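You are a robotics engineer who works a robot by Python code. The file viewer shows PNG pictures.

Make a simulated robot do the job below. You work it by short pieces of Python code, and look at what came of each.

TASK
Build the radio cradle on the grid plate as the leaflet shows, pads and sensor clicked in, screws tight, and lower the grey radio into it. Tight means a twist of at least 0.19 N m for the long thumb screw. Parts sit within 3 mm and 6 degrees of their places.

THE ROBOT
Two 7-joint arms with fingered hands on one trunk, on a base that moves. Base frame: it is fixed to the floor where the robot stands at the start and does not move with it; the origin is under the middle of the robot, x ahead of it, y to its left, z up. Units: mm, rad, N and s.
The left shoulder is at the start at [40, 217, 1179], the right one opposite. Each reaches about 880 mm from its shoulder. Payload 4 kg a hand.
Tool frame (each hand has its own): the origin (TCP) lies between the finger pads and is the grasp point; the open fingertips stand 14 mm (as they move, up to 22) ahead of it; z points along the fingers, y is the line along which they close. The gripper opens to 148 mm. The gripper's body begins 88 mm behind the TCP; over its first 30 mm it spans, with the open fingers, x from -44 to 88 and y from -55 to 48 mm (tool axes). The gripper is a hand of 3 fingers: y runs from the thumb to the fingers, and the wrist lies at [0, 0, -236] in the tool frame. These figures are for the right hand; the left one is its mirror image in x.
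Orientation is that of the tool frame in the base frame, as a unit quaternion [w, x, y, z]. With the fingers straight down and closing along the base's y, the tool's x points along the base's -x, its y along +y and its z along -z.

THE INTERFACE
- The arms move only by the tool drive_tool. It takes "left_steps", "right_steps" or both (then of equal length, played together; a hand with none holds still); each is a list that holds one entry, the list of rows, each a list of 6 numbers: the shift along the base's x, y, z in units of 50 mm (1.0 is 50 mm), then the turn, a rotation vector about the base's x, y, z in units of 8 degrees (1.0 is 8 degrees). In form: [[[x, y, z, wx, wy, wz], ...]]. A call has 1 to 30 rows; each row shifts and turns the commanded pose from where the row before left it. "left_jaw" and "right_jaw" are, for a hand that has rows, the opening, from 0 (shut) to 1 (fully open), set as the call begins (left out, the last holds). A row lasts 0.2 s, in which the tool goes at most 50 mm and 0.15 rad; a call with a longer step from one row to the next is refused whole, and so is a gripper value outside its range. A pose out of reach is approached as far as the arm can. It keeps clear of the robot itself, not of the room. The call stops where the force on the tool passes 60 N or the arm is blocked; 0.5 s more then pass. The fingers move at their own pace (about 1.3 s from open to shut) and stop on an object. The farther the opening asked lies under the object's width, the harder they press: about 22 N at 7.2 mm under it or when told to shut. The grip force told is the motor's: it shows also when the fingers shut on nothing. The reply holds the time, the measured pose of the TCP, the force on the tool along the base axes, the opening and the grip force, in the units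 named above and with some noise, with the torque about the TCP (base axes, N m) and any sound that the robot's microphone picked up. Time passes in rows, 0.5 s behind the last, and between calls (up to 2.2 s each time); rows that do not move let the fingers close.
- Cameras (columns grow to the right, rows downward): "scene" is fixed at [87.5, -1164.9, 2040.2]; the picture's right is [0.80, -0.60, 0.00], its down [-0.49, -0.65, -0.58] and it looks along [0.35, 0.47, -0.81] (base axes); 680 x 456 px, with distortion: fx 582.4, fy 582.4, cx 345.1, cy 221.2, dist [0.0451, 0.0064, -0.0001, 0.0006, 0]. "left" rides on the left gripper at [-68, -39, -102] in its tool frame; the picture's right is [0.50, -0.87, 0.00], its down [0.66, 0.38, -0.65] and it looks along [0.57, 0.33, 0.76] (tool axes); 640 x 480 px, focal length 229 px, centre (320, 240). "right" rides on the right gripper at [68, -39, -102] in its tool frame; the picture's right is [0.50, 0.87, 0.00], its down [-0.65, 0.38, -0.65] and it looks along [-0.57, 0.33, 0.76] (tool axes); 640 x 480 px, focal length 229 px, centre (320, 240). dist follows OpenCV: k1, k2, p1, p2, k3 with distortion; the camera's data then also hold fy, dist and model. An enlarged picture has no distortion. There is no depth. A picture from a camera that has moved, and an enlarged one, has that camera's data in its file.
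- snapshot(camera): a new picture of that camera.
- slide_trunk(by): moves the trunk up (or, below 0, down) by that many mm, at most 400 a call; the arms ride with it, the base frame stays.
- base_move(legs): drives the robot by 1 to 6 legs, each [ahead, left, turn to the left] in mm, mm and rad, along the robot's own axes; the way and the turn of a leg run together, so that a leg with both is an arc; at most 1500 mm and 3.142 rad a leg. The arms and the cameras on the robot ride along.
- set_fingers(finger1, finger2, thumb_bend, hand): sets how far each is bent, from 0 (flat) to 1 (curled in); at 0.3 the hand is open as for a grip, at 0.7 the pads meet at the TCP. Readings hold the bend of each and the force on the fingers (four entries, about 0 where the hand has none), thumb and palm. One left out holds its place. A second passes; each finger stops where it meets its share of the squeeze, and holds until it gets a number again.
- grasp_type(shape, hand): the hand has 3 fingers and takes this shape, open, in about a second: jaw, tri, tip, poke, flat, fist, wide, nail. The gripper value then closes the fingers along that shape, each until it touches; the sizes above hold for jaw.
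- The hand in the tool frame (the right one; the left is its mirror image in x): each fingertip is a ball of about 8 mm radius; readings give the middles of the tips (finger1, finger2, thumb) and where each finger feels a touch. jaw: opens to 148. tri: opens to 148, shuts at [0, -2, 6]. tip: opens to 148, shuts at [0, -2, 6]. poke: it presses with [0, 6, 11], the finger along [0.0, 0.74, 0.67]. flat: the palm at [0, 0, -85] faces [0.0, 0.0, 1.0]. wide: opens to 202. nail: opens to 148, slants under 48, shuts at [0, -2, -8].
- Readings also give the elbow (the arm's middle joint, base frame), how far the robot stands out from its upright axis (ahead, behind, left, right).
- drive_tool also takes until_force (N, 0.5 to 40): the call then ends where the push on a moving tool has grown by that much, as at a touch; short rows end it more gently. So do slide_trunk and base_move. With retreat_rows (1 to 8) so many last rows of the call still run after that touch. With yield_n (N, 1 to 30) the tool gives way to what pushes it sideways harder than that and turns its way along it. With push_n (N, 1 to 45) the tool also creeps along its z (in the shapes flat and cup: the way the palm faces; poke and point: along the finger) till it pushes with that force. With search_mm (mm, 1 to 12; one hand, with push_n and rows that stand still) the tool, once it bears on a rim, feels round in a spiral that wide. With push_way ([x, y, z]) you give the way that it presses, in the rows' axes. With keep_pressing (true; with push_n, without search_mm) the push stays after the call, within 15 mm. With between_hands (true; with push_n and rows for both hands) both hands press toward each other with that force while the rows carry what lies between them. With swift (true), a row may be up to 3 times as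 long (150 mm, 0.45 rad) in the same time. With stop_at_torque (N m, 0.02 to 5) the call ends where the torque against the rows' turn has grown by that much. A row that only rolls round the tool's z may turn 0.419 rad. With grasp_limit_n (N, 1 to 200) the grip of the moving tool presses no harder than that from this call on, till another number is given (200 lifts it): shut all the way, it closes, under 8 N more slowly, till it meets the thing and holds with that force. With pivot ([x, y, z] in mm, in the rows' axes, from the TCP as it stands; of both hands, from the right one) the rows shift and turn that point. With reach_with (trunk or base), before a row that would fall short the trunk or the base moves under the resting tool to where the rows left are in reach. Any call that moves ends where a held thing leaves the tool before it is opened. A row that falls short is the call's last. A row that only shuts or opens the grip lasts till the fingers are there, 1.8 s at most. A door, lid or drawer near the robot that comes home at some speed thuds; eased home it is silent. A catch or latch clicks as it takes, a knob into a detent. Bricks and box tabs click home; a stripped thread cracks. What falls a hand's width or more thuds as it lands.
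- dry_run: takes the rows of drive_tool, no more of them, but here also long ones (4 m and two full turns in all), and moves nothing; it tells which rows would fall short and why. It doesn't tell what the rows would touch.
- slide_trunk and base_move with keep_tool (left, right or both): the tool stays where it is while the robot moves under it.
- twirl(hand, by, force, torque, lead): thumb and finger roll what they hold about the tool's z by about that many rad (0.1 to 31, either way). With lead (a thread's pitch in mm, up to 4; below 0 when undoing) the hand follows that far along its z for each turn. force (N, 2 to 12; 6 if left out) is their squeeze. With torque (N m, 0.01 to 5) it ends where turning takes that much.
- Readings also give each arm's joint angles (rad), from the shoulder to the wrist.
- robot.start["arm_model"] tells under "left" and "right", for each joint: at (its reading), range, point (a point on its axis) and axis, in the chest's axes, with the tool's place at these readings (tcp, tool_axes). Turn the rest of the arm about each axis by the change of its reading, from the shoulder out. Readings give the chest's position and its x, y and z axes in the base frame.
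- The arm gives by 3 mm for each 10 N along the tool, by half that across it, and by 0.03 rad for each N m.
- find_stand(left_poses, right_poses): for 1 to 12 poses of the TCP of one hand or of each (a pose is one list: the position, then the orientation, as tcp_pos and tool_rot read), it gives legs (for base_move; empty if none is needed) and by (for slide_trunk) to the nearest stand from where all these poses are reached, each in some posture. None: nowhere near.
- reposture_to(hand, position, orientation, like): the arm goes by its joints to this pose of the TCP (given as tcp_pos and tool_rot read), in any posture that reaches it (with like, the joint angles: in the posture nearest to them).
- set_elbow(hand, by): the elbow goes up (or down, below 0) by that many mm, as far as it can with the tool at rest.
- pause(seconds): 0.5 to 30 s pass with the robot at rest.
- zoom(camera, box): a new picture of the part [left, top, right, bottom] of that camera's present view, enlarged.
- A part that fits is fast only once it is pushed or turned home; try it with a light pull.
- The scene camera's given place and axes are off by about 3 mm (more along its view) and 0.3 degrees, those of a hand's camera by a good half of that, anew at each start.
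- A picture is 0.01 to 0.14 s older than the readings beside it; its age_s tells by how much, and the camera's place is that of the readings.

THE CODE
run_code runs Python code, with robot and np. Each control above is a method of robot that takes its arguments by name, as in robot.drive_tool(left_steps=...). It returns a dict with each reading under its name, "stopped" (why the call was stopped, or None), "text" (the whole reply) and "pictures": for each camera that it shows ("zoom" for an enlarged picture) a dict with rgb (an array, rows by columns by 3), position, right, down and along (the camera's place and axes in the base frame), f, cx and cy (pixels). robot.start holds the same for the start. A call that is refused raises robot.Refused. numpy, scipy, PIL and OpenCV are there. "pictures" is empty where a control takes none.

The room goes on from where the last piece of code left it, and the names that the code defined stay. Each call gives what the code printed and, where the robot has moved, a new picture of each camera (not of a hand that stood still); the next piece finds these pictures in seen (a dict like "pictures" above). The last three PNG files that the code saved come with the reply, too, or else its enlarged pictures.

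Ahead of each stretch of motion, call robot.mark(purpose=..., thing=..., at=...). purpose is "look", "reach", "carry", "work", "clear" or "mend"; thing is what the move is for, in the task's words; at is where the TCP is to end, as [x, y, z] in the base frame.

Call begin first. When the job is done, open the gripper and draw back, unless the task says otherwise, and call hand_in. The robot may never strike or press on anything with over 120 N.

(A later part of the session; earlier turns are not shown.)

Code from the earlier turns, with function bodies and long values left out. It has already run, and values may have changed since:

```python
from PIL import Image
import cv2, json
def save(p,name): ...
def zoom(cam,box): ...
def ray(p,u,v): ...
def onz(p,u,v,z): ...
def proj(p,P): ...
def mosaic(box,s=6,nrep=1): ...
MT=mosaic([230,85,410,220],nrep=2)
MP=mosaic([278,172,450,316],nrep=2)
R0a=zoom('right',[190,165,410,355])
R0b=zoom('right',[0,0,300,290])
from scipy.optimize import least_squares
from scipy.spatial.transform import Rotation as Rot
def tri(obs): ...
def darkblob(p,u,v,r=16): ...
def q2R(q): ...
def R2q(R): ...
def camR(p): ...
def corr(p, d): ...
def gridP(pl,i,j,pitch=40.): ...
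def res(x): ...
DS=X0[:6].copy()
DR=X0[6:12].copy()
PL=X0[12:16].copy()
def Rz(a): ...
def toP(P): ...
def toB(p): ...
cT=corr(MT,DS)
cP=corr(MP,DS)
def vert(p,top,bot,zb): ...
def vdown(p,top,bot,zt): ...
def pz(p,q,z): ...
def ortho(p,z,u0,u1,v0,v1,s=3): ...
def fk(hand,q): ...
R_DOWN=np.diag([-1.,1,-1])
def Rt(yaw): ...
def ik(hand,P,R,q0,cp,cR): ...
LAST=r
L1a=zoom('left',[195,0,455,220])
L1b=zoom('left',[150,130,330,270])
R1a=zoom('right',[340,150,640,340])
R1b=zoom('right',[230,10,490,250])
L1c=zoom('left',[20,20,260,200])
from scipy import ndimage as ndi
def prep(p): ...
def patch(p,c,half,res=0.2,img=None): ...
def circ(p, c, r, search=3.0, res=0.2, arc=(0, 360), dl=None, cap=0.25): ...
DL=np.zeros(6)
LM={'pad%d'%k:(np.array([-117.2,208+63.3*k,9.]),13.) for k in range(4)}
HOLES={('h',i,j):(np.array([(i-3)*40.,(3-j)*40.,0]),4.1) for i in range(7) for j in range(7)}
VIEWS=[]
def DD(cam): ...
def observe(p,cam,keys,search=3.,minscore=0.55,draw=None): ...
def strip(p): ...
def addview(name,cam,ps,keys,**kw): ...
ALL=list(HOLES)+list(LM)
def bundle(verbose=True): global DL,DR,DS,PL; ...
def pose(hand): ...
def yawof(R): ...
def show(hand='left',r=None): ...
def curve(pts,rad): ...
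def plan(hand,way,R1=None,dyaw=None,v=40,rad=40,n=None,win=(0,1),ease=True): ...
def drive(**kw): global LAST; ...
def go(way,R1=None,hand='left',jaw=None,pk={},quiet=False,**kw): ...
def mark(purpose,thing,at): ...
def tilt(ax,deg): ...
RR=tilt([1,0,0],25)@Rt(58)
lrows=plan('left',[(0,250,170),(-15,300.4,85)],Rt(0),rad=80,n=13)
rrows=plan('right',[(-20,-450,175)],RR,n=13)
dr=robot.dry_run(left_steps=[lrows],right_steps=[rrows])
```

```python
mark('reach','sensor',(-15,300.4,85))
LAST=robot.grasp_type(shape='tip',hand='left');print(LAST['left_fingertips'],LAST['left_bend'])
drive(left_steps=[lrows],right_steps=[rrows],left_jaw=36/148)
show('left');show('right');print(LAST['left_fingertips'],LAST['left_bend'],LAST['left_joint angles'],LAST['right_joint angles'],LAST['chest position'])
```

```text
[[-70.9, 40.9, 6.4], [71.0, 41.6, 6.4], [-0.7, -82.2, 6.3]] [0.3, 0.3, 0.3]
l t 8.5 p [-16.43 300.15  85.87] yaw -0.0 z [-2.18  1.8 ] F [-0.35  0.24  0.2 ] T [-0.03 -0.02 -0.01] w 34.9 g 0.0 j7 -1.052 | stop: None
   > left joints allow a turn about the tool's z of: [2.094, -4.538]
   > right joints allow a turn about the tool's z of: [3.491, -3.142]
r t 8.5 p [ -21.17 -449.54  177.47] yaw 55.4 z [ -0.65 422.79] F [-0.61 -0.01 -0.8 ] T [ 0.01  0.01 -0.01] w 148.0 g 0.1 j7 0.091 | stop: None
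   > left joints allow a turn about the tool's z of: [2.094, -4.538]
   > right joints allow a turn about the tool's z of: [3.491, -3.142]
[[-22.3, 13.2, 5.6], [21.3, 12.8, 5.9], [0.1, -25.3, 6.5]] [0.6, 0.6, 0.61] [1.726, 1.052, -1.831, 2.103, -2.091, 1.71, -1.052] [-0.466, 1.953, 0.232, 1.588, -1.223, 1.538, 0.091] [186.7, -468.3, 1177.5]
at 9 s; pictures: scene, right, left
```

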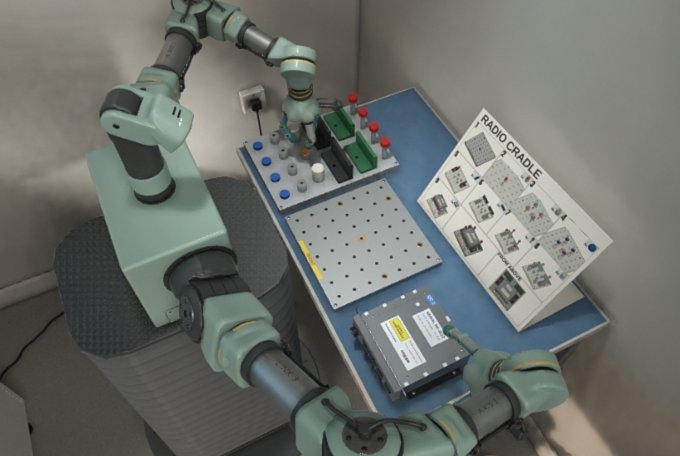

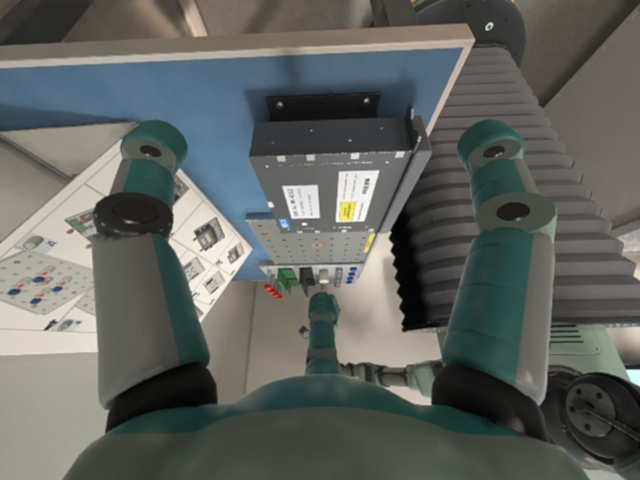

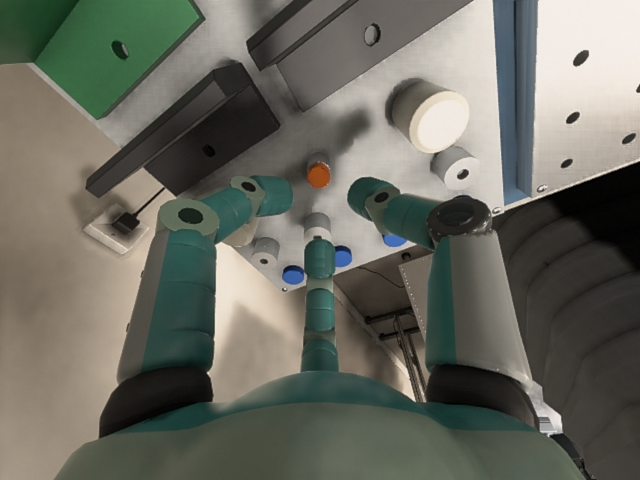

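```python
L2a=zoom('left',[220,110,420,260]);L2b=zoom('left',[400,0,640,200]);L2c=zoom('left',[80,0,400,240]);L2d=zoom('left',[220,200,420,320])
R2a=zoom('right',[240,200,390,312]);R2b=zoom('right',[235,85,445,245])
addview('L2','left',[L2a,L2b,L2c],['sensor','sp0','b0','b1','g1']+[('h',i,j) for i in range(7) for j in range(2)])
addview('R2','right',[R2a],[('h',i,j) for i in range(7) for j in range(6)]+['pad0','pad1'],minscore=0.4)
bundle()
for k in ['sensor','sp0','b0','b1','g0','g1']: print(k,LM[k][0])
save(L2a,'a.png');save(R2a,'b.png');save(zoom('scene',[255,85,368,175]),'c.png')
```

```text
L2 [1, 5, 4]
R2 [42]
S [-0.  0. -0.  0.  0. -0.] med 0.21 out 0 158
R0 [ 0.03  0.2  -0.09 -0.8   1.28 -1.04] med 0.37 out 3 138
L1 [ 0.01 -0.17 -0.08  0.5  -0.14  0.61] med 0.31 out 0 146
R1 [-0.08 -0.15  0.16  0.5  -1.27 -0.07] med 0.34 out 3 56
L2 [-0.01  0.19  0.1  -0.31  0.2  -0.65] med 0.12 out 0 20
R2 [ 0.04  0.01 -0.06  0.35 -0.37  1.1 ] med 0.21 out 6 84
DS [-3.92 -0.58  4.36 -6.79  1.15 -1.57] DL [-0.19  0.66  0.71  1.71  0.55 -0.36] [0.58 0.59 1.19 1.   0.92 0.95] DR [-0.74  2.14  0.23  0.4  -3.3  -0.04] PL [ 602.89 -548.63  840.08] -10.78233975194138 [0.63 0.57 1.1 ]
sensor [-14.93 300.11  29.82]
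sp0 [-67.98 206.08  25.92]
b0 [ 37.92 233.93  11.92]
b1 [ 38.01 366.11  11.88]
g0 [105.98 233.9   11.93]
g1 [105.97 366.05  11.85]
at 9 s; pictures: a.png, b.png, c.png
```

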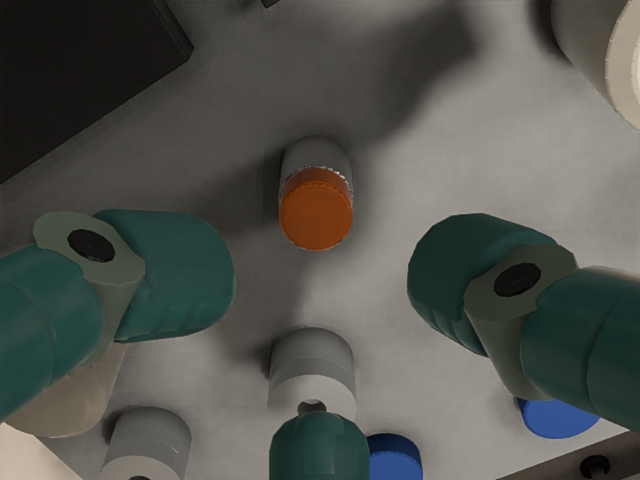

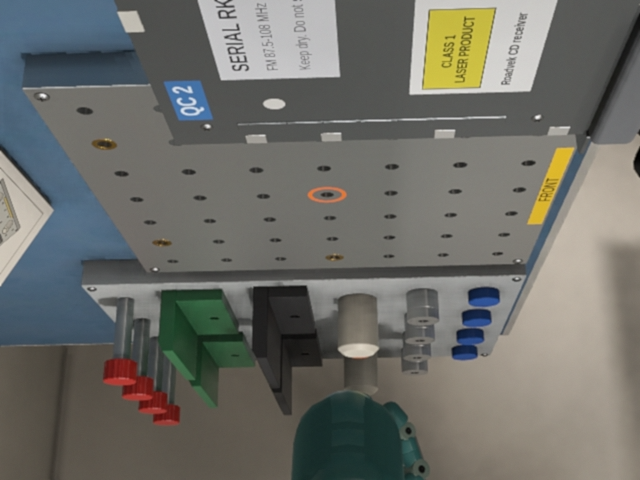

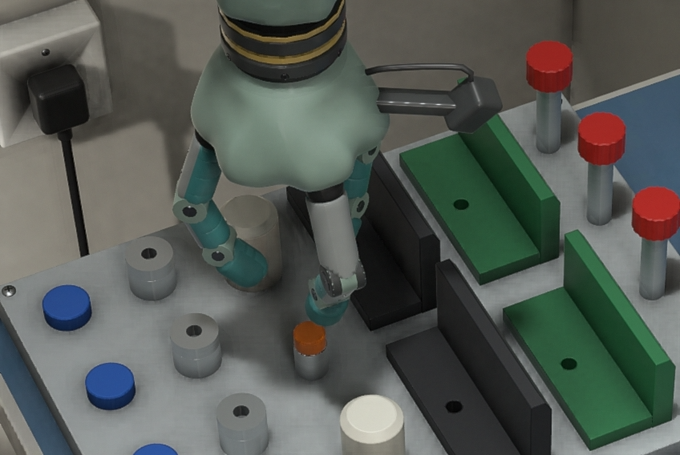

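```python
def toolcam(p,hand='left',r=None):
    r=r or LAST;P,R=np.array(r[hand+'_tcp_pos']),q2R(r[hand+'_tool_rot']);q=corr(p,DD(hand));q=dict(q)
    q['position']=R.T@(q['position']-P)
    for k in ['right','down','along']: q[k]=R.T@q[k]
    return q
tc=toolcam(seen['left']);print(tc['position'],tc['along'])
def onfinger(tc,uv,az,off):
    e=np.array([np.cos(np.radians(az)),np.sin(np.radians(az)),0]);n=np.array([-e[1],e[0],0])
    if n@tc['position']<0:n=-n
    o,d=ray(tc,*uv);P=o+d*(off-n@o)/(n@d);return np.array([P@e,P[2]])
for off in [7,9]:
    print(off,'f1 PIP',onfinger(tc,(188,215),150,off),'DIP',onfinger(tc,(247,186),150,off),'th PIP',onfinger(tc,(458,214),-90,off),'DIP',onfinger(tc,(380,197),-90,off))
    print('  open: PIP',onfinger(tc,(127,209),150,off),'DIP',onfinger(tc,(147,150),150,off))
print('tip',onfinger(tc,(292,192),150,0),onfinger(tc,(280,178),150,0),onfinger(tc,(283,212),150,0),'base',onfinger(tc,(160,390),150,0))
```

```text
[ -66.9   -37.96 -102.21] [0.57 0.32 0.76]
7 f1 PIP [ 55.04 -39.27] DIP [42.83 -7.18] th PIP [ 56.25 -39.35] DIP [ 35.27 -10.3 ]
  open: PIP [ 68.83 -46.29] DIP [ 80.04 -14.37]
9 f1 PIP [ 54.5  -41.39] DIP [ 42.7  -10.39] th PIP [ 55.64 -41.45] DIP [ 35.36 -13.37]
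  open: PIP [ 67.82 -48.18] DIP [ 78.66 -17.33]
tip [19.53 19.44] [28.56 28.57] [22.28 -3.85] base [ 40.3  -85.91]
at 9 s; pictures: none, as the robot has not moved
```

```python
Z6=[0.]*6
def grip(w=0,hand='left',n=1,**kw):
    drive(**{hand+'_steps':[[Z6]*n],hand+'_jaw':w/148.},**kw);show(hand);print('   tips',LAST[hand+'_fingertips'],LAST[hand+'_finger forces'])
mark('reach','sensor',(-15,300,22))
go([(-15,300,22)],Rt(0),jaw=30,pk=dict(v=16))
grip(0)
save(zoom('left',[250,170,390,290]),'a.png');save(zoom('scene',[270,115,345,170]),'b.png')
```

```text
l t 10.2 p [-15.9  300.57  21.52] yaw 0.1 z [ 2.18 -1.8 ] F [ 0.39  0.07 -0.1 ] T [ 0.02 -0.03  0.03] w 29.4 g 0.1 j7 -0.986 | stop: None
   > left joints allow a turn about the tool's z of: [2.094, -4.538]
l t 11.7 p [-15.92 300.15  21.42] yaw 0.1 z [ 2.18 -1.8 ] F [-0.05 -1.33  0.6 ] T [-0.03 -0.02  0.  ] w 13.2 g 22.1 j7 -0.984 | stop: None
   > left joints allow a turn about the tool's z of: [2.094, -4.538]
   tips [[-12.9, 7.1, 5.4], [13.3, 8.1, 5.2], [-0.2, -12.2, 4.0]] [18.8, 19.3, 0.0, 0.0, 21.2, 0.1]
at 12 s; pictures: scene, left, a.png, b.png
```

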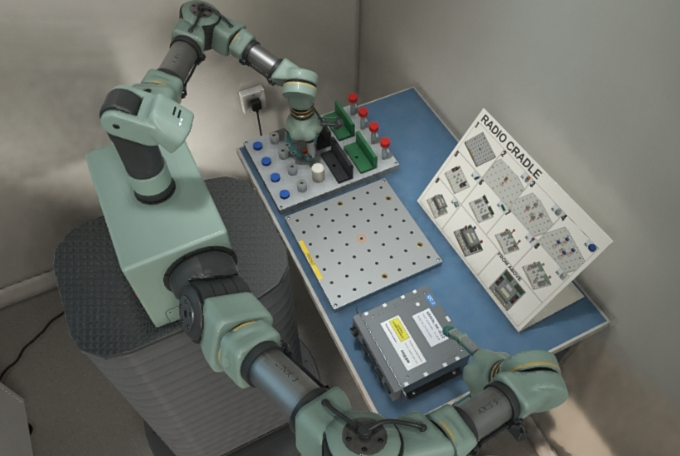

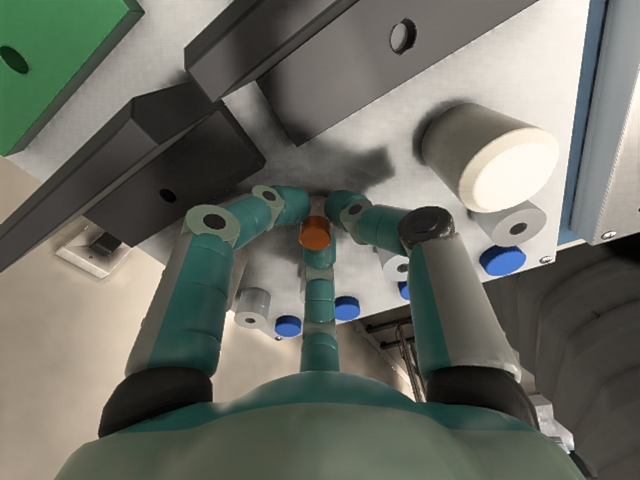

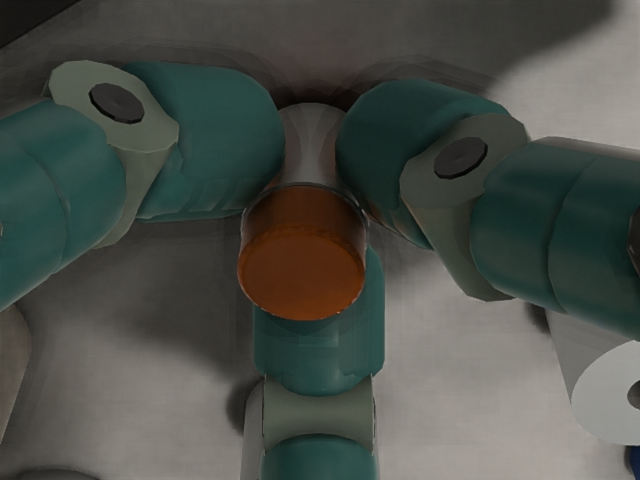

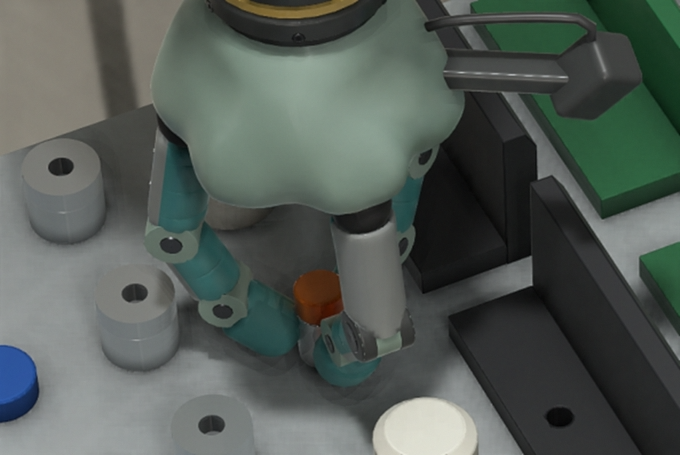

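```python
Lg=[zoom('left',[250,170,390,290]),zoom('left',[330,0,640,290]),zoom('left',[0,0,320,240])]
addview('L3','left',Lg,['sensor','sp0','b0','b1','g1','pad0','pad3','sp3'])
p0=toP(pose('left')[0])
mark('carry','sensor',(-0.9,0.1,42))
go([(p0[0],p0[1],92),(-0.9,0.1,85),(-0.9,0.1,42)],Rt(0),pk=dict(v=32,rad=30))
print(LAST['left_fingertips'],LAST['left_finger forces'])
L4a=zoom('left',[250,150,390,270]);R4=zoom('right',[285,225,350,275]);S4=zoom('scene',[325,205,400,260])
save(L4a,'a.png');save(R4,'b.png');save(S4,'c.png')
```

```text
L3 [0, 3, 1]
l t 15.3 p [-0.57 -0.69 42.92] yaw 0.2 z [1.99 0.19] F [ 0.16  0.23 -0.3 ] T [ 0.01 -0.04 -0.02] w 13.2 g 21.7 j7 -0.496 | stop: None
   > left joints allow a turn about the tool's z of: [2.618, -4.014]
[[-11.9, 6.6, 4.7], [13.3, 8.1, 5.2], [0.0, -11.0, 5.3]] [19.5, 19.7, 0.0, 0.0, 19.3, 0.1]
at 15 s; pictures: scene, left, a.png, b.png, c.png
```

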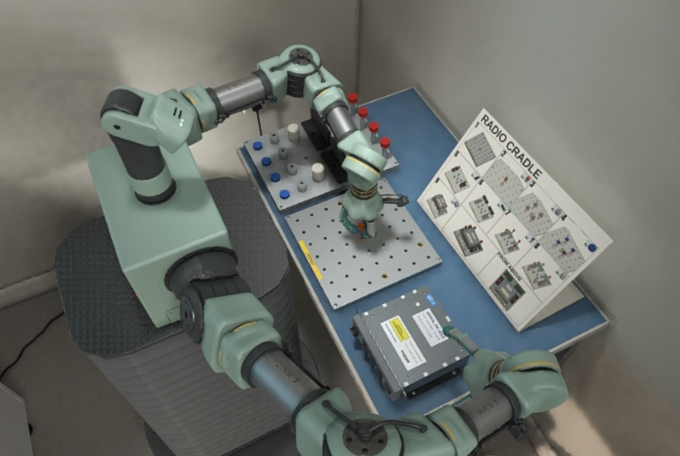

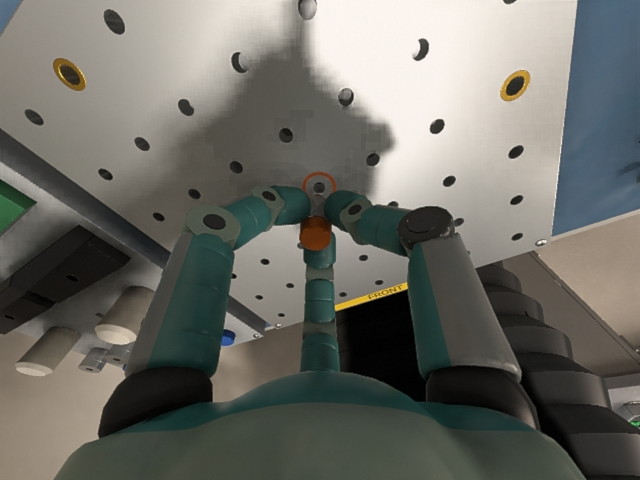

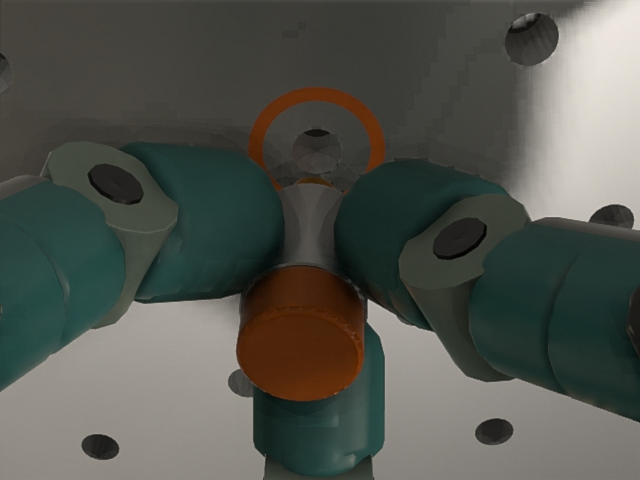

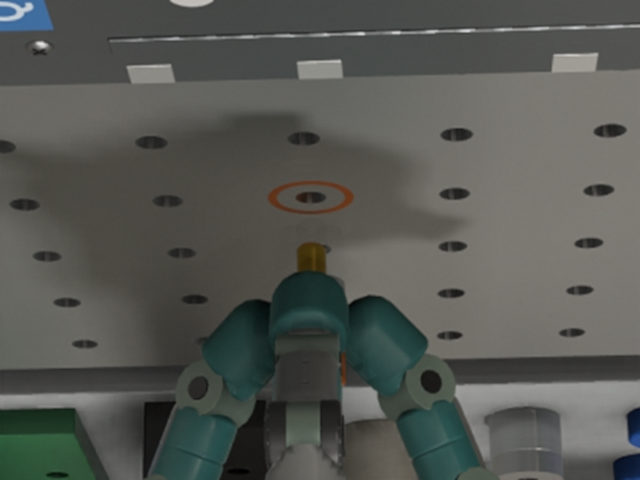

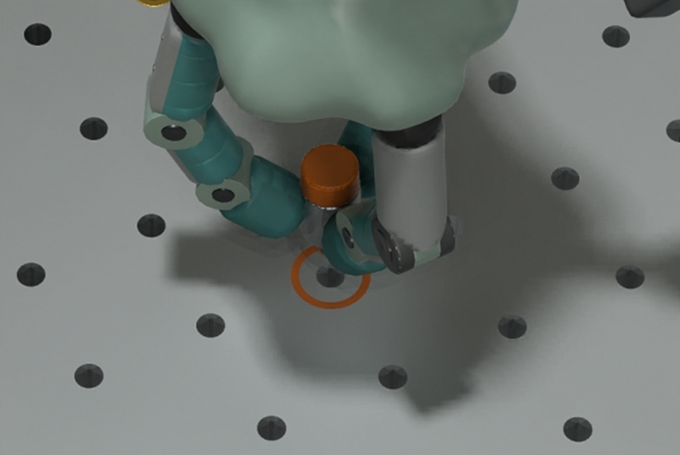

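```python
L4=[zoom('left',[0,0,330,250]),zoom('left',[310,0,640,250]),zoom('left',[170,30,470,260])]
addview('L4','left',L4,list(HOLES),minscore=0.7)
bundle()
def vcam(p,name=None):
    v=[v for v in VIEWS if v['name']==name][0];return corr(p,DD(v['cam'])+(v['d'] if v['cam']!='scene' else 0))
c4=vcam(L4a,'L4');s4=corr(S4,DS);r4=vcam(R4,'R2')
a,sa=circ(c4,(0,-0.5,51),7.8,search=4,res=0.1);b,sb=circ(s4,(0,-0.5,51),7.8,search=4);print(a,sa,b,sb)
P,e=tri([(c4,*proj(c4,toB(a))),(s4,*proj(s4,toB(b)))]);print('top',toP(P),e,'tcp',toP(pose('left')[0]))
for z in [10,11,12,13]: print(pz(r4,(311.5,248),z))
print(proj(r4,toB((0,0,0))),proj(c4,toB((0,0,0))),proj(c4,toB((0,-0.5,12))))
```

```text
L4 [12, 13, 14]
S [ 0.  0. -0.  0.  0. -0.] med 0.23 out 0 158
R0 [ 0.02  0.23 -0.08 -0.86  1.29 -1.01] med 0.38 out 3 138
L1 [-0.05 -0.38  0.28  1.18 -0.69  0.68] med 0.31 out 0 146
R1 [-0.08 -0.16  0.15  0.55 -1.26 -0.06] med 0.34 out 3 56
L2 [-0.08 -0.01  0.42  0.06 -0.46 -0.82] med 0.18 out 0 20
R2 [ 0.04 -0.   -0.06  0.36 -0.41  1.08] med 0.21 out 6 84
L3 [ 0.63 -0.1  -0.44  0.18  1.32  0.11] med 0.26 out 0 8
L4 [-0.51  0.52 -0.26 -1.32 -0.05  0.01] med 0.22 out 1 78
DS [-3.97 -0.53  4.45 -6.77  1.18 -1.4 ] DL [-0.23  0.73  0.36  0.79  1.11 -0.19] [0.54 0.55 1.18 0.77 0.75 0.75] DR [-0.66  2.09  0.33  0.41 -3.4   0.06] PL [ 602.9  -548.59  839.96] -10.79275466241169 [0.62 0.57 1.09]
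None 0 None 0
Traceback (most recent call last):
  File "code22", line 9, in <module>
    P,e=tri([(c4,*proj(c4,toB(a))),(s4,*proj(s4,toB(b)))]);print('top',toP(P),e,'tcp',toP(pose('left')[0]))
                          ~~~^^^
  File "code9", line 6, in toB
    def toB(p): return np.asarray(p,float)@Rz(PL[3]).T+PL[:3]
                       ~~~~~~~~~~~~~~~~~~~^~~~~~~~~~~~
ValueError: matmul: Input operand 0 does not have enough dimensions (has 0, gufunc core with signature (n?,k),(k,m?)->(n?,m?) requires 1)
at 15 s; pictures: 108_zoom.png, 109_zoom.png, 110_zoom.png
```

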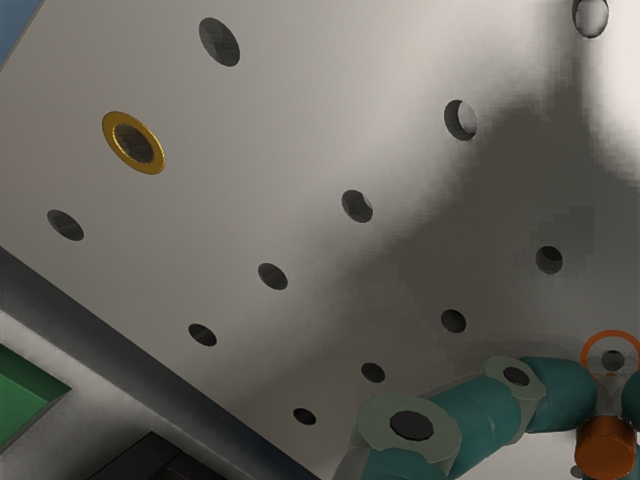

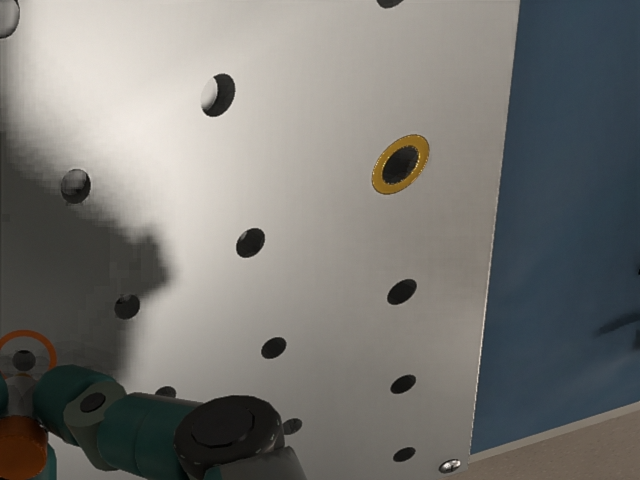

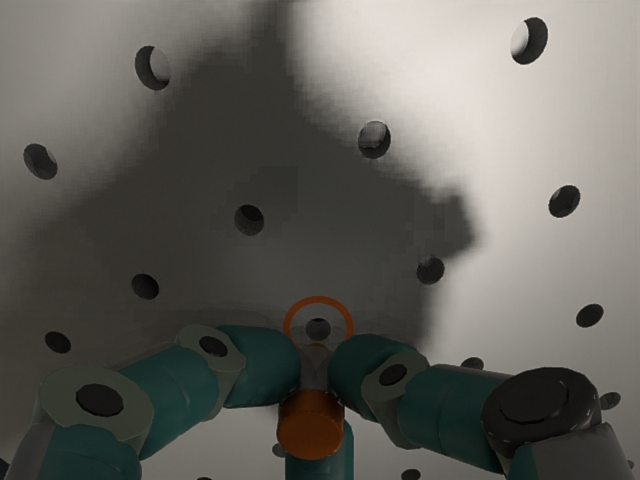

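```python
P,e=tri([(c4,300,356.5),(s4,330.5,165)]);print('top',toP(P),e,'tcp',toP(pose('left')[0]))
for z in [10,12,14,16]: print(pz(r4,(311.5,248),z))
print(proj(r4,toB((0,0,0))),proj(c4,toB((0,0,0))),proj(c4,toB((0,-0.5,12))),proj(s4,toB((0,0,0))))
for z in [49,50,51,52]: print(pz(c4,(300,356.5),z),pz(s4,(330.5,165),z))
```

```text
top [-0.17  2.3  54.24] [0.11, 0.11] tcp [-0.57 -0.73 43.04]
[ 1.19 13.1  10.  ]
[ 0.97  8.03 12.  ]
[ 0.75  2.96 14.  ]
[ 0.53 -2.11 16.  ]
[313.24 197.3 ] [315.84 150.74] [318.13 184.1 ] [330.26 275.13]
[-3.91  4.53 49.  ] [ 1.64  5.64 49.  ]
[-3.19  4.08 50.  ] [ 1.29  5.02 50.  ]
[-2.46  3.64 51.  ] [ 0.95  4.41 51.  ]
[-1.74  3.19 52.  ] [ 0.61  3.8  52.  ]
at 15 s; pictures: none, as the robot has not moved
```

```python
def overlay(p,circles,name=None,gain=1.0,lines=(),rot=False):
    im=np.ascontiguousarray(np.clip(p['rgb']*gain,0,255).astype(np.uint8));t=np.linspace(0,2*np.pi,60)
    for c,r in circles:
        pts=proj(p,toB(np.array(c)+r*np.c_[np.cos(t),np.sin(t),0*t]))
        for q in pts[::2]: cv2.circle(im,tuple(np.int32(q*16)),10,(0,255,255),-1,cv2.LINE_AA,4)
    for l in lines:
        cv2.polylines(im,[np.int32(proj(p,toB(np.array(l)))*16)],False,(255,0,255),1,cv2.LINE_AA,4)
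    if rot: im=np.ascontiguousarray(im[::-1,::-1])
    if name: Image.fromarray(im).save(name)
    return im
z1=zoom('left',[270,175,365,255]);z2=zoom('scene',[345,217,380,245]);z3=zoom('right',[300,238,334,264])
m=[((-0.2,2.3,54.2),8),((-0.2,2.3,44.2),8.5),((-0.2,2.3,26.4),8.5),((0,0,0),4.1),((-0.2,2.3,14.4),3.8)]
a=overlay(vcam(z1,'L4'),m,gain=2);b=overlay(corr(z2,DS),m,gain=1.3);c=overlay(vcam(z3,'R2'),m,gain=1.5,rot=True)
d=overlay(vcam(Lg[0],'L3'),[((-15,300,29.8),8),((-15,300,2),8.5),((-15,300,20),8.5)],gain=1.5)
Image.fromarray(np.hstack([a,d])).save('a.png');Image.fromarray(b).save('b.png');Image.fromarray(c).save('c.png')
```

```text
at 15 s; pictures: a.png, b.png, c.png
```

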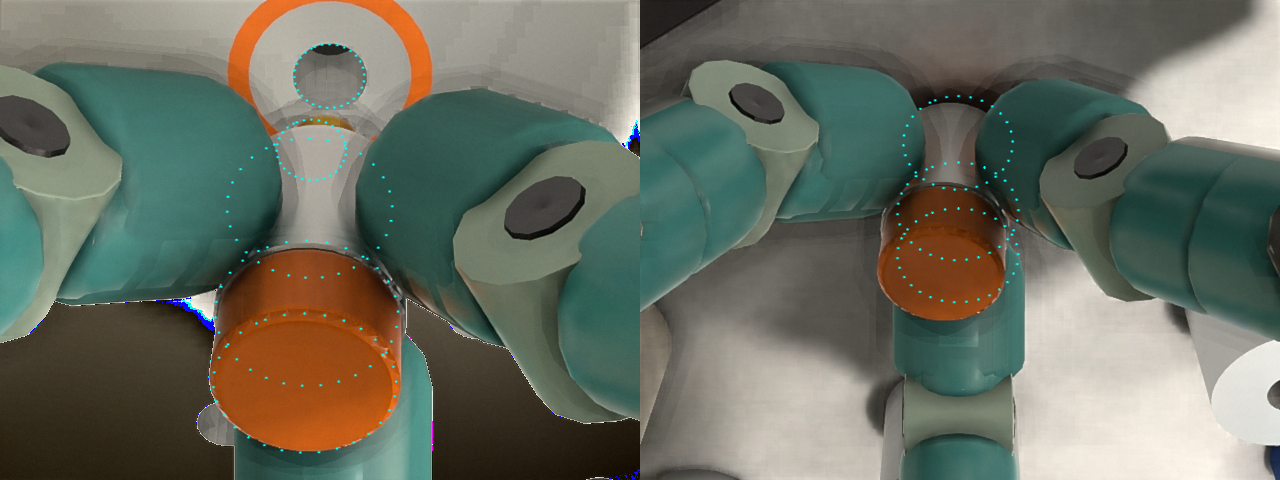

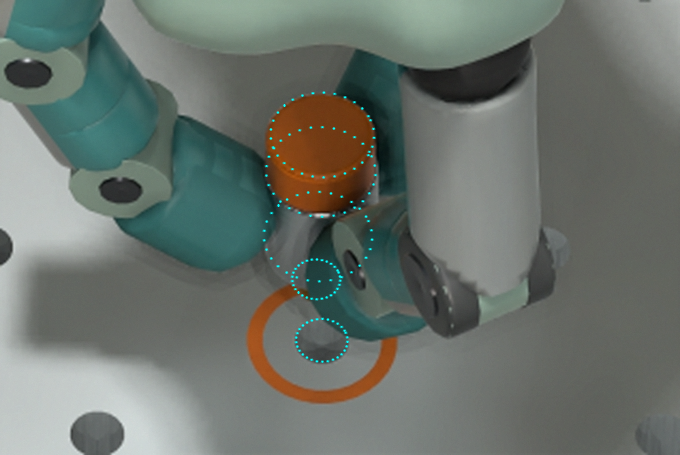

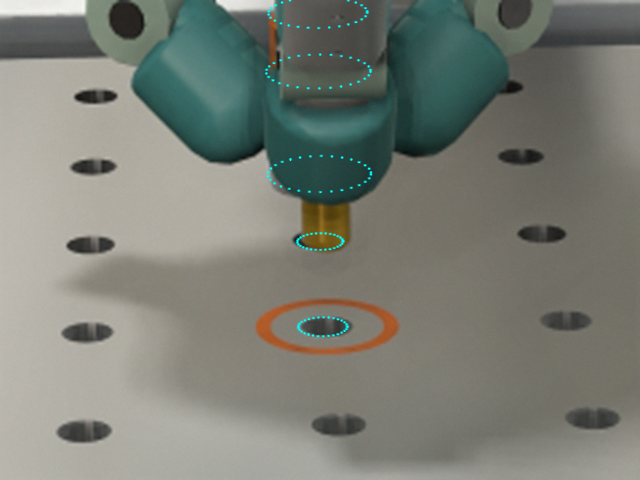

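```python
def rel(d,n=1,hand='left',rot=(0,0,0)):
    D=Rz(PL[3])@np.array(d,float)/50/n;W=Rz(PL[3])@np.array(rot,float)/8/n
    return [np.r_[D,W].tolist() for _ in range(n)]
mark('work','sensor',(-1.3,-1.7,16))
drive(left_steps=[rel((-0.7,-0.3,-12),2)+rel((0,-1.0,-15.5),5)],until_force=7);show()
print(LAST['left_fingertips'],LAST['left_finger forces'])
def looks(c,half=30,cams=('left','scene','right'),name='a.png',gain=1.2):
    ims=[];out={}
    for cam in cams:
        p=corr(robot.snapshot(camera=cam)['pictures'][cam],DD(cam));q=proj(p,toB(c));h=half*p['f']/np.linalg.norm(toB(c)-p['position'])
        H,W=p['rgb'].shape[:2];h=min(h,H/2-1)
        x=np.clip(q[0],h,W-h);y=np.clip(q[1],h,H-h)
        z=zoom(cam,[x-h,y-h,x+h,y+h]);out[cam]=z
        im=np.clip(z['rgb']*float(gain),0,255).astype(np.uint8)
        if cam=='right': im=im[::-1,::-1]
        ims.append(np.pad(im,((0,480-im.shape[0]),(0,0),(0,0))))
    Image.fromarray(np.hstack(ims)).save(name);return out
o=looks((0,0,15))
```

```text
l t 17.1 p [-0.81 -3.22 17.74] yaw 0.2 z [3.98 0.38] F [0.73 0.95 5.3 ] T [ 0.07 -0.01  0.  ] w 13.8 g 22.3 j7 -0.483 | stop: None
   > left joints allow a turn about the tool's z of: [2.618, -4.014]
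   > heard: snap
[[-11.5, 7.7, 5.7], [13.3, 8.1, 5.2], [-0.7, -12.2, 5.6]] [22.2, 22.5, 0.0, 0.0, 19.5, 0.1]
at 17 s; pictures: scene, left, a.png
```

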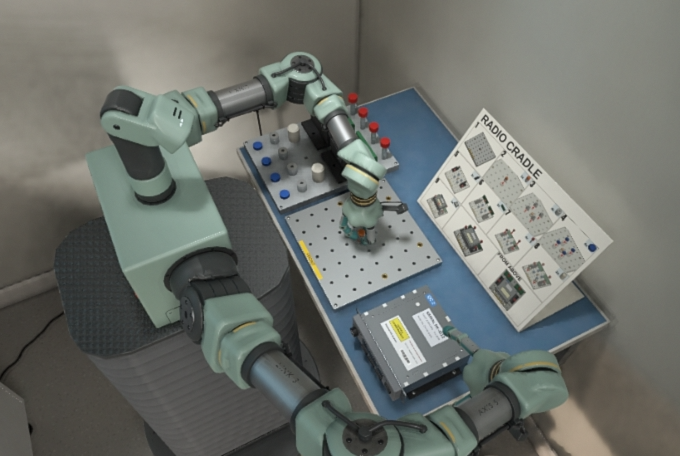

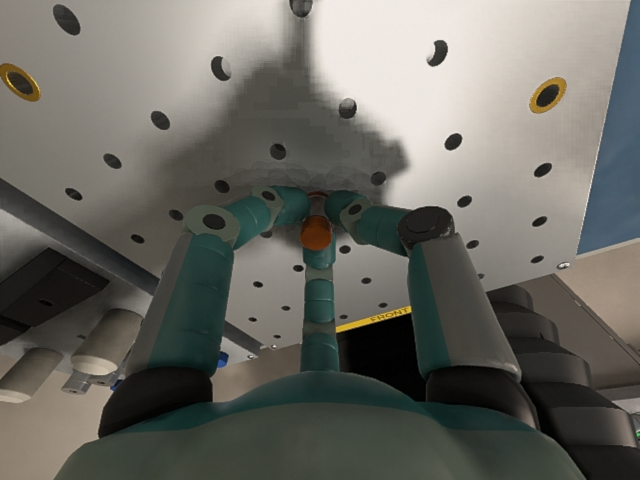

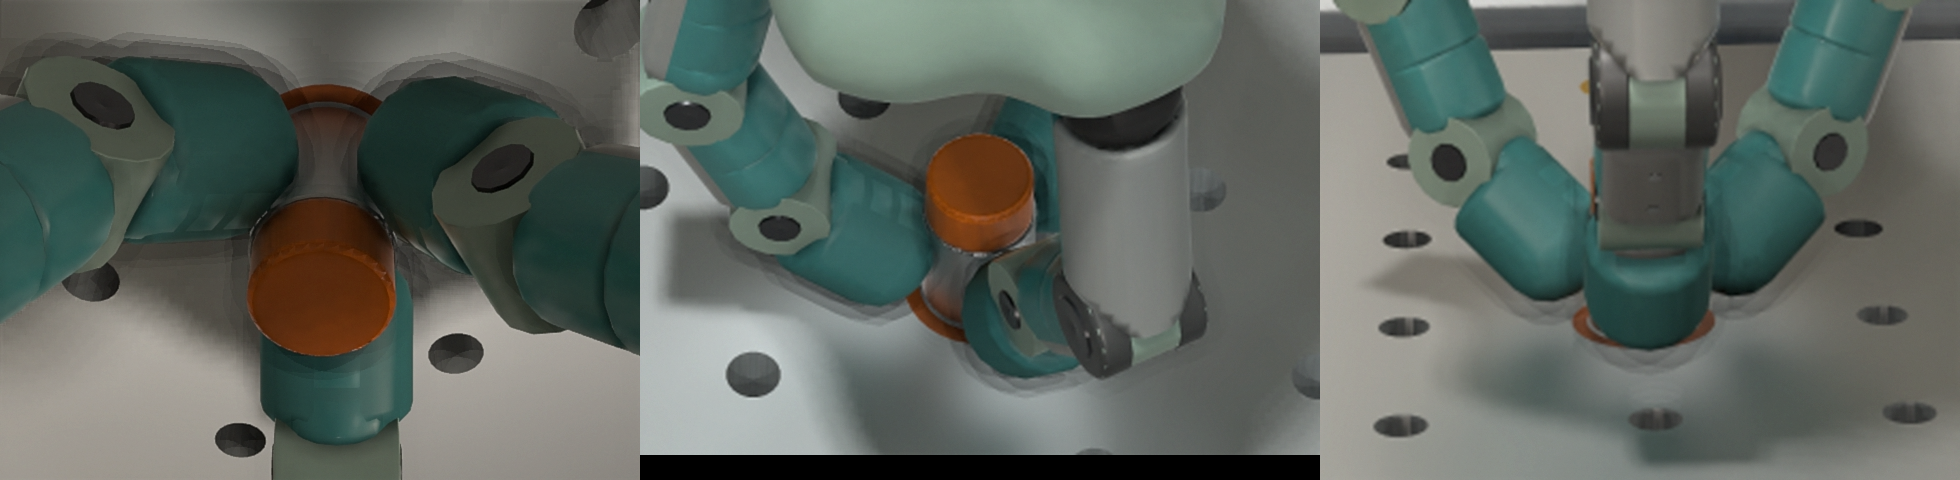

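```python
tc=toolcam(seen['left'])
print('f1 PIP',onfinger(tc,(213,221),150,8),'DIP',onfinger(tc,(268,197),150,8),'th PIP',onfinger(tc,(423,221),-90,8),'DIP',onfinger(tc,(355,208),-90,8))
mark('work','sensor',(-0.8,-3.2,20))
drive(left_steps=[rel((0,0,2.8),2)+[Z6]*2]);show()
OBS={}
def cyl(n,u,v,r,z1): OBS[n]=('c',u,v,r,z1)
def box(n,u0,u1,v0,v1,z1): OBS[n]=('b',min(u0,u1),max(u0,u1),min(v0,v1),max(v0,v1),z1)
for k in range(4):
    cyl('pad%d'%k,-118,206+63*k,13,11);cyl('sp%d'%k,-68,206+63*k,13,26);cyl('scr%d'%k,175,206+63*k,13,69)
cyl('post0',-15,220,16.5,47);cyl('post1',-15,380,16.5,47);cyl('sensor',0,0,8.5,28)
for k,v in enumerate([234,366]):
    box('b%df'%k,24,67,v-56,v+56,12);box('b%dw'%k,52,67,v-56,v+56,55);box('g%df'%k,92,141,v-52,v+52,12);box('g%dw'%k,129,141,v-52,v+52,46)
def sdf(o,P):
    if o[0]=='c': h=np.hypot(P[:,0]-o[1],P[:,1]-o[2])-o[3]
    else:
        a=np.maximum(o[1]-P[:,0],P[:,0]-o[2]);b=np.maximum(o[3]-P[:,1],P[:,1]-o[4]);h=np.hypot(np.maximum(a,0),np.maximum(b,0))+np.minimum(np.maximum(a,b),0)
    z=P[:,2]-o[-1];return np.hypot(np.maximum(h,0),np.maximum(z,0))+np.minimum(np.maximum(h,z),0)
def fingerpts(p,yaw,w):
    W=[13,35,148];out=[];rad=[]
    for az,th in [(30,0),(150,0),(-90,1)]:
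        dip=(np.interp(w,W,[24,35.3,79] if th else [31,42.7,79]),np.interp(w,W,[-11,-12,-16] if th else [-8,-9,-16]))
        pip=(np.interp(w,W,[46,55.5,68]),np.interp(w,W,[-39,-40,-47]))
        ch=np.array([(w/2+8,6),dip,pip,(40,-86)]);e=np.array([np.cos(np.radians(az+yaw)),np.sin(np.radians(az+yaw))])
        for k in range(3):
            for t in np.linspace(0,1,7):
                q=ch[k]*(1-t)+ch[k+1]*t;out.append([p[0]+e[0]*q[0],p[1]+e[1]*q[0],p[2]-q[1]]);rad.append(8+1.5*t if k==0 else 9.5)
    a=np.radians(yaw-30);out.append([p[0]+88*np.cos(a),p[1]+88*np.sin(a),p[2]+112]);rad.append(26)
    out.append([p[0],p[1],p[2]+130]);rad.append(45)
    return np.array(out),np.array(rad)
def clear(p,yaw,ws,skip=()):
    best=(99,'')
    for w in ws:
        P,rad=fingerpts(p,yaw,w)
        for n,o in OBS.items():
            if n in skip: continue
            best=min(best,(round(float((sdf(o,P)-rad).min()),1),n))
    return best
YS=range(-60,61,15)
for k in range(4): print('sp',k,[(y,clear((-68,206+63*k,23),y,[38,24],['sp%d'%k])[0]) for y in YS])
for u,v in [(40,40),(40,-40),(-40,40),(-40,-40)]: print(u,v,[(y,clear((u,v,20),y,[36,24])[0]) for y in YS])
```

```text
f1 PIP [ 48.74 -37.6 ] DIP [33.62 -8.1 ] th PIP [ 46.51 -35.95] DIP [23.23 -9.41]
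l t 18.0 p [-0.81 -3.22 17.94] yaw 0.2 z [3.98 0.38] F [2.1 0.2 1.7] T [ 0.05 -0.03 -0.01] w 13.8 g 21.7 j7 -0.482 | stop: None
   > left joints allow a turn about the tool's z of: [2.618, -4.014]
sp 0 [(-60, -0.6), (-45, 1.2), (-30, -11.0), (-15, -16.9), (0, -10.7), (15, 1.6), (30, 2.9), (45, 2.9), (60, -0.6)]
sp 1 [(-60, -0.6), (-45, 2.9), (-30, 11.8), (-15, 9.2), (0, 6.8), (15, 4.6), (30, 2.9), (45, -0.1), (60, -0.6)]
sp 2 [(-60, -0.6), (-45, 2.9), (-30, 11.8), (-15, 9.2), (0, -0.8), (15, -4.0), (30, 2.6), (45, 2.9), (60, -0.6)]
sp 3 [(-60, -11.3), (-45, -16.6), (-30, -10.1), (-15, 2.2), (0, 6.8), (15, 4.6), (30, 2.9), (45, 1.2), (60, -8.9)]
40 40 [(-60, 6.1), (-45, 3.1), (-30, 6.1), (-15, 13.6), (0, 22.5), (15, 31.2), (30, 22.1), (45, 10.9), (60, 0.7)]
40 -40 [(-60, 22.1), (-45, 10.9), (-30, 0.7), (-15, -4.3), (0, 0.7), (15, 10.9), (30, 22.1), (45, 31.6), (60, 22.1)]
-40 40 [(-60, 0.7), (-45, 10.9), (-30, 22.1), (-15, 31.2), (0, 22.5), (15, 13.6), (30, 6.1), (45, 3.1), (60, 6.1)]
-40 -40 [(-60, 22.1), (-45, 31.6), (-30, 22.1), (-15, 10.9), (0, 0.7), (15, -4.3), (30, 0.7), (45, 10.9), (60, 22.1)]
at 18 s; pictures: scene
```

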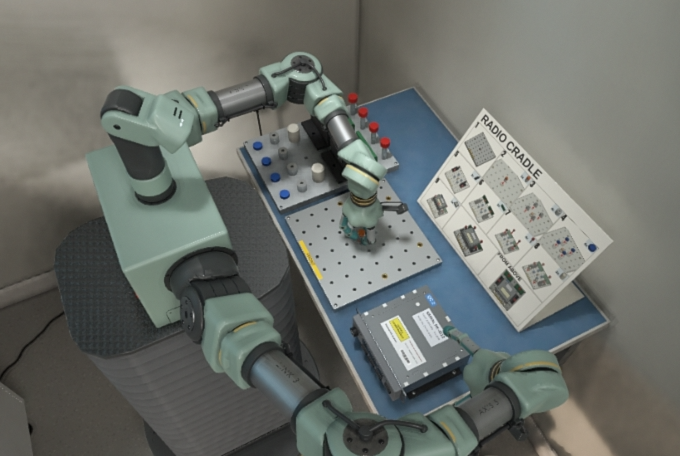

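```python
drive(left_steps=[rel((0,0,2.5),1)+[Z6]*2]);show();print(LAST['left_fingertips'])
```

```text
l t 18.7 p [-0.92 -3.14 18.14] yaw 0.1 z [3.79 2.37] F [ 2.66 -0.61 -3.1 ] T [ 0.03 -0.05  0.  ] w 13.8 g 21.8 j7 -0.48 | stop: None
   > left joints allow a turn about the tool's z of: [2.618, -4.014]
[[-12.9, 6.2, 4.8], [12.0, 7.4, 5.0], [-0.7, -12.2, 5.6]]
at 19 s; pictures: scene
```

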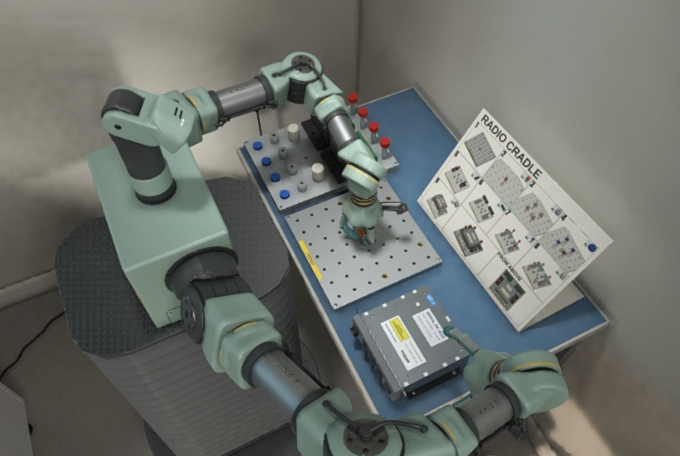

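```python
def toolxy(yaw,ty,tx=0):
    # plate-frame offset of a point at tool (tx,ty)
    return (Rz(np.radians(yaw))@R_DOWN@np.array([tx,ty,0]))[:2]
def release(w,thing,**kw):
    p=toP(pose('left')[0]);mark('clear',thing,p);drive(left_steps=[[Z6]],left_jaw=w/148.,**kw)
def reach(thing,uv,z,yaw,w,zs=88,ty=1.5,rad=35,v=40):
    p=toP(pose('left')[0]);t=np.array(uv,float)-toolxy(yaw,ty)
    mark('reach',thing,(*t,z))
    go([(p[0],p[1],max(zs,p[2])),(*t,zs),(*t,z)],Rt(yaw),jaw=w,pk=dict(v=v,rad=rad,win=(0.12,0.8)))
def carry(thing,uv,z,yaw,zs=92,ty=2.,tx=0,rad=30,v=34,z2=None,dyaw=None,win=(0.2,0.85)):
    p=toP(pose('left')[0]);t=np.array(uv,float)-toolxy(yaw,ty,tx)
    mark('carry',thing,(*t,z))
    go([(p[0],p[1],zs),(*t,z2 or zs),(*t,z)],Rt(yaw),pk=dict(v=v,rad=rad,win=win,dyaw=dyaw))
release(30,'sensor');show()
reach('spacer',(-68,269),23,-20,38)
o=looks((-68,269,20),35)
q=corr(zoom('scene',[345,222,380,250]),DS);overlay(q,[((0,0,27.8),8),((0,0,0),8.5)],'b.png')
```

```text
l t 20.3 p [-1.05 -1.43 19.44] yaw 0.1 z [1.99 0.19] F [ 0.32  0.47 -0.5 ] T [ 0.01 -0.02 -0.02] w 30.7 g 0.1 j7 -0.48 | stop: None
   > left joints allow a turn about the tool's z of: [2.618, -4.014]
l t 23.3 p [-68.07 267.37  24.34] yaw -20.2 z [-1.99  0.16] F [ 0.66 -0.28  0.  ] T [ 0.    0.   -0.01] w 39.1 g 0.0 j7 -1.108 | stop: None
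   > left joints allow a turn about the tool's z of: [2.094, -4.712]
at 23 s; pictures: scene, left, a.png, b.png
```

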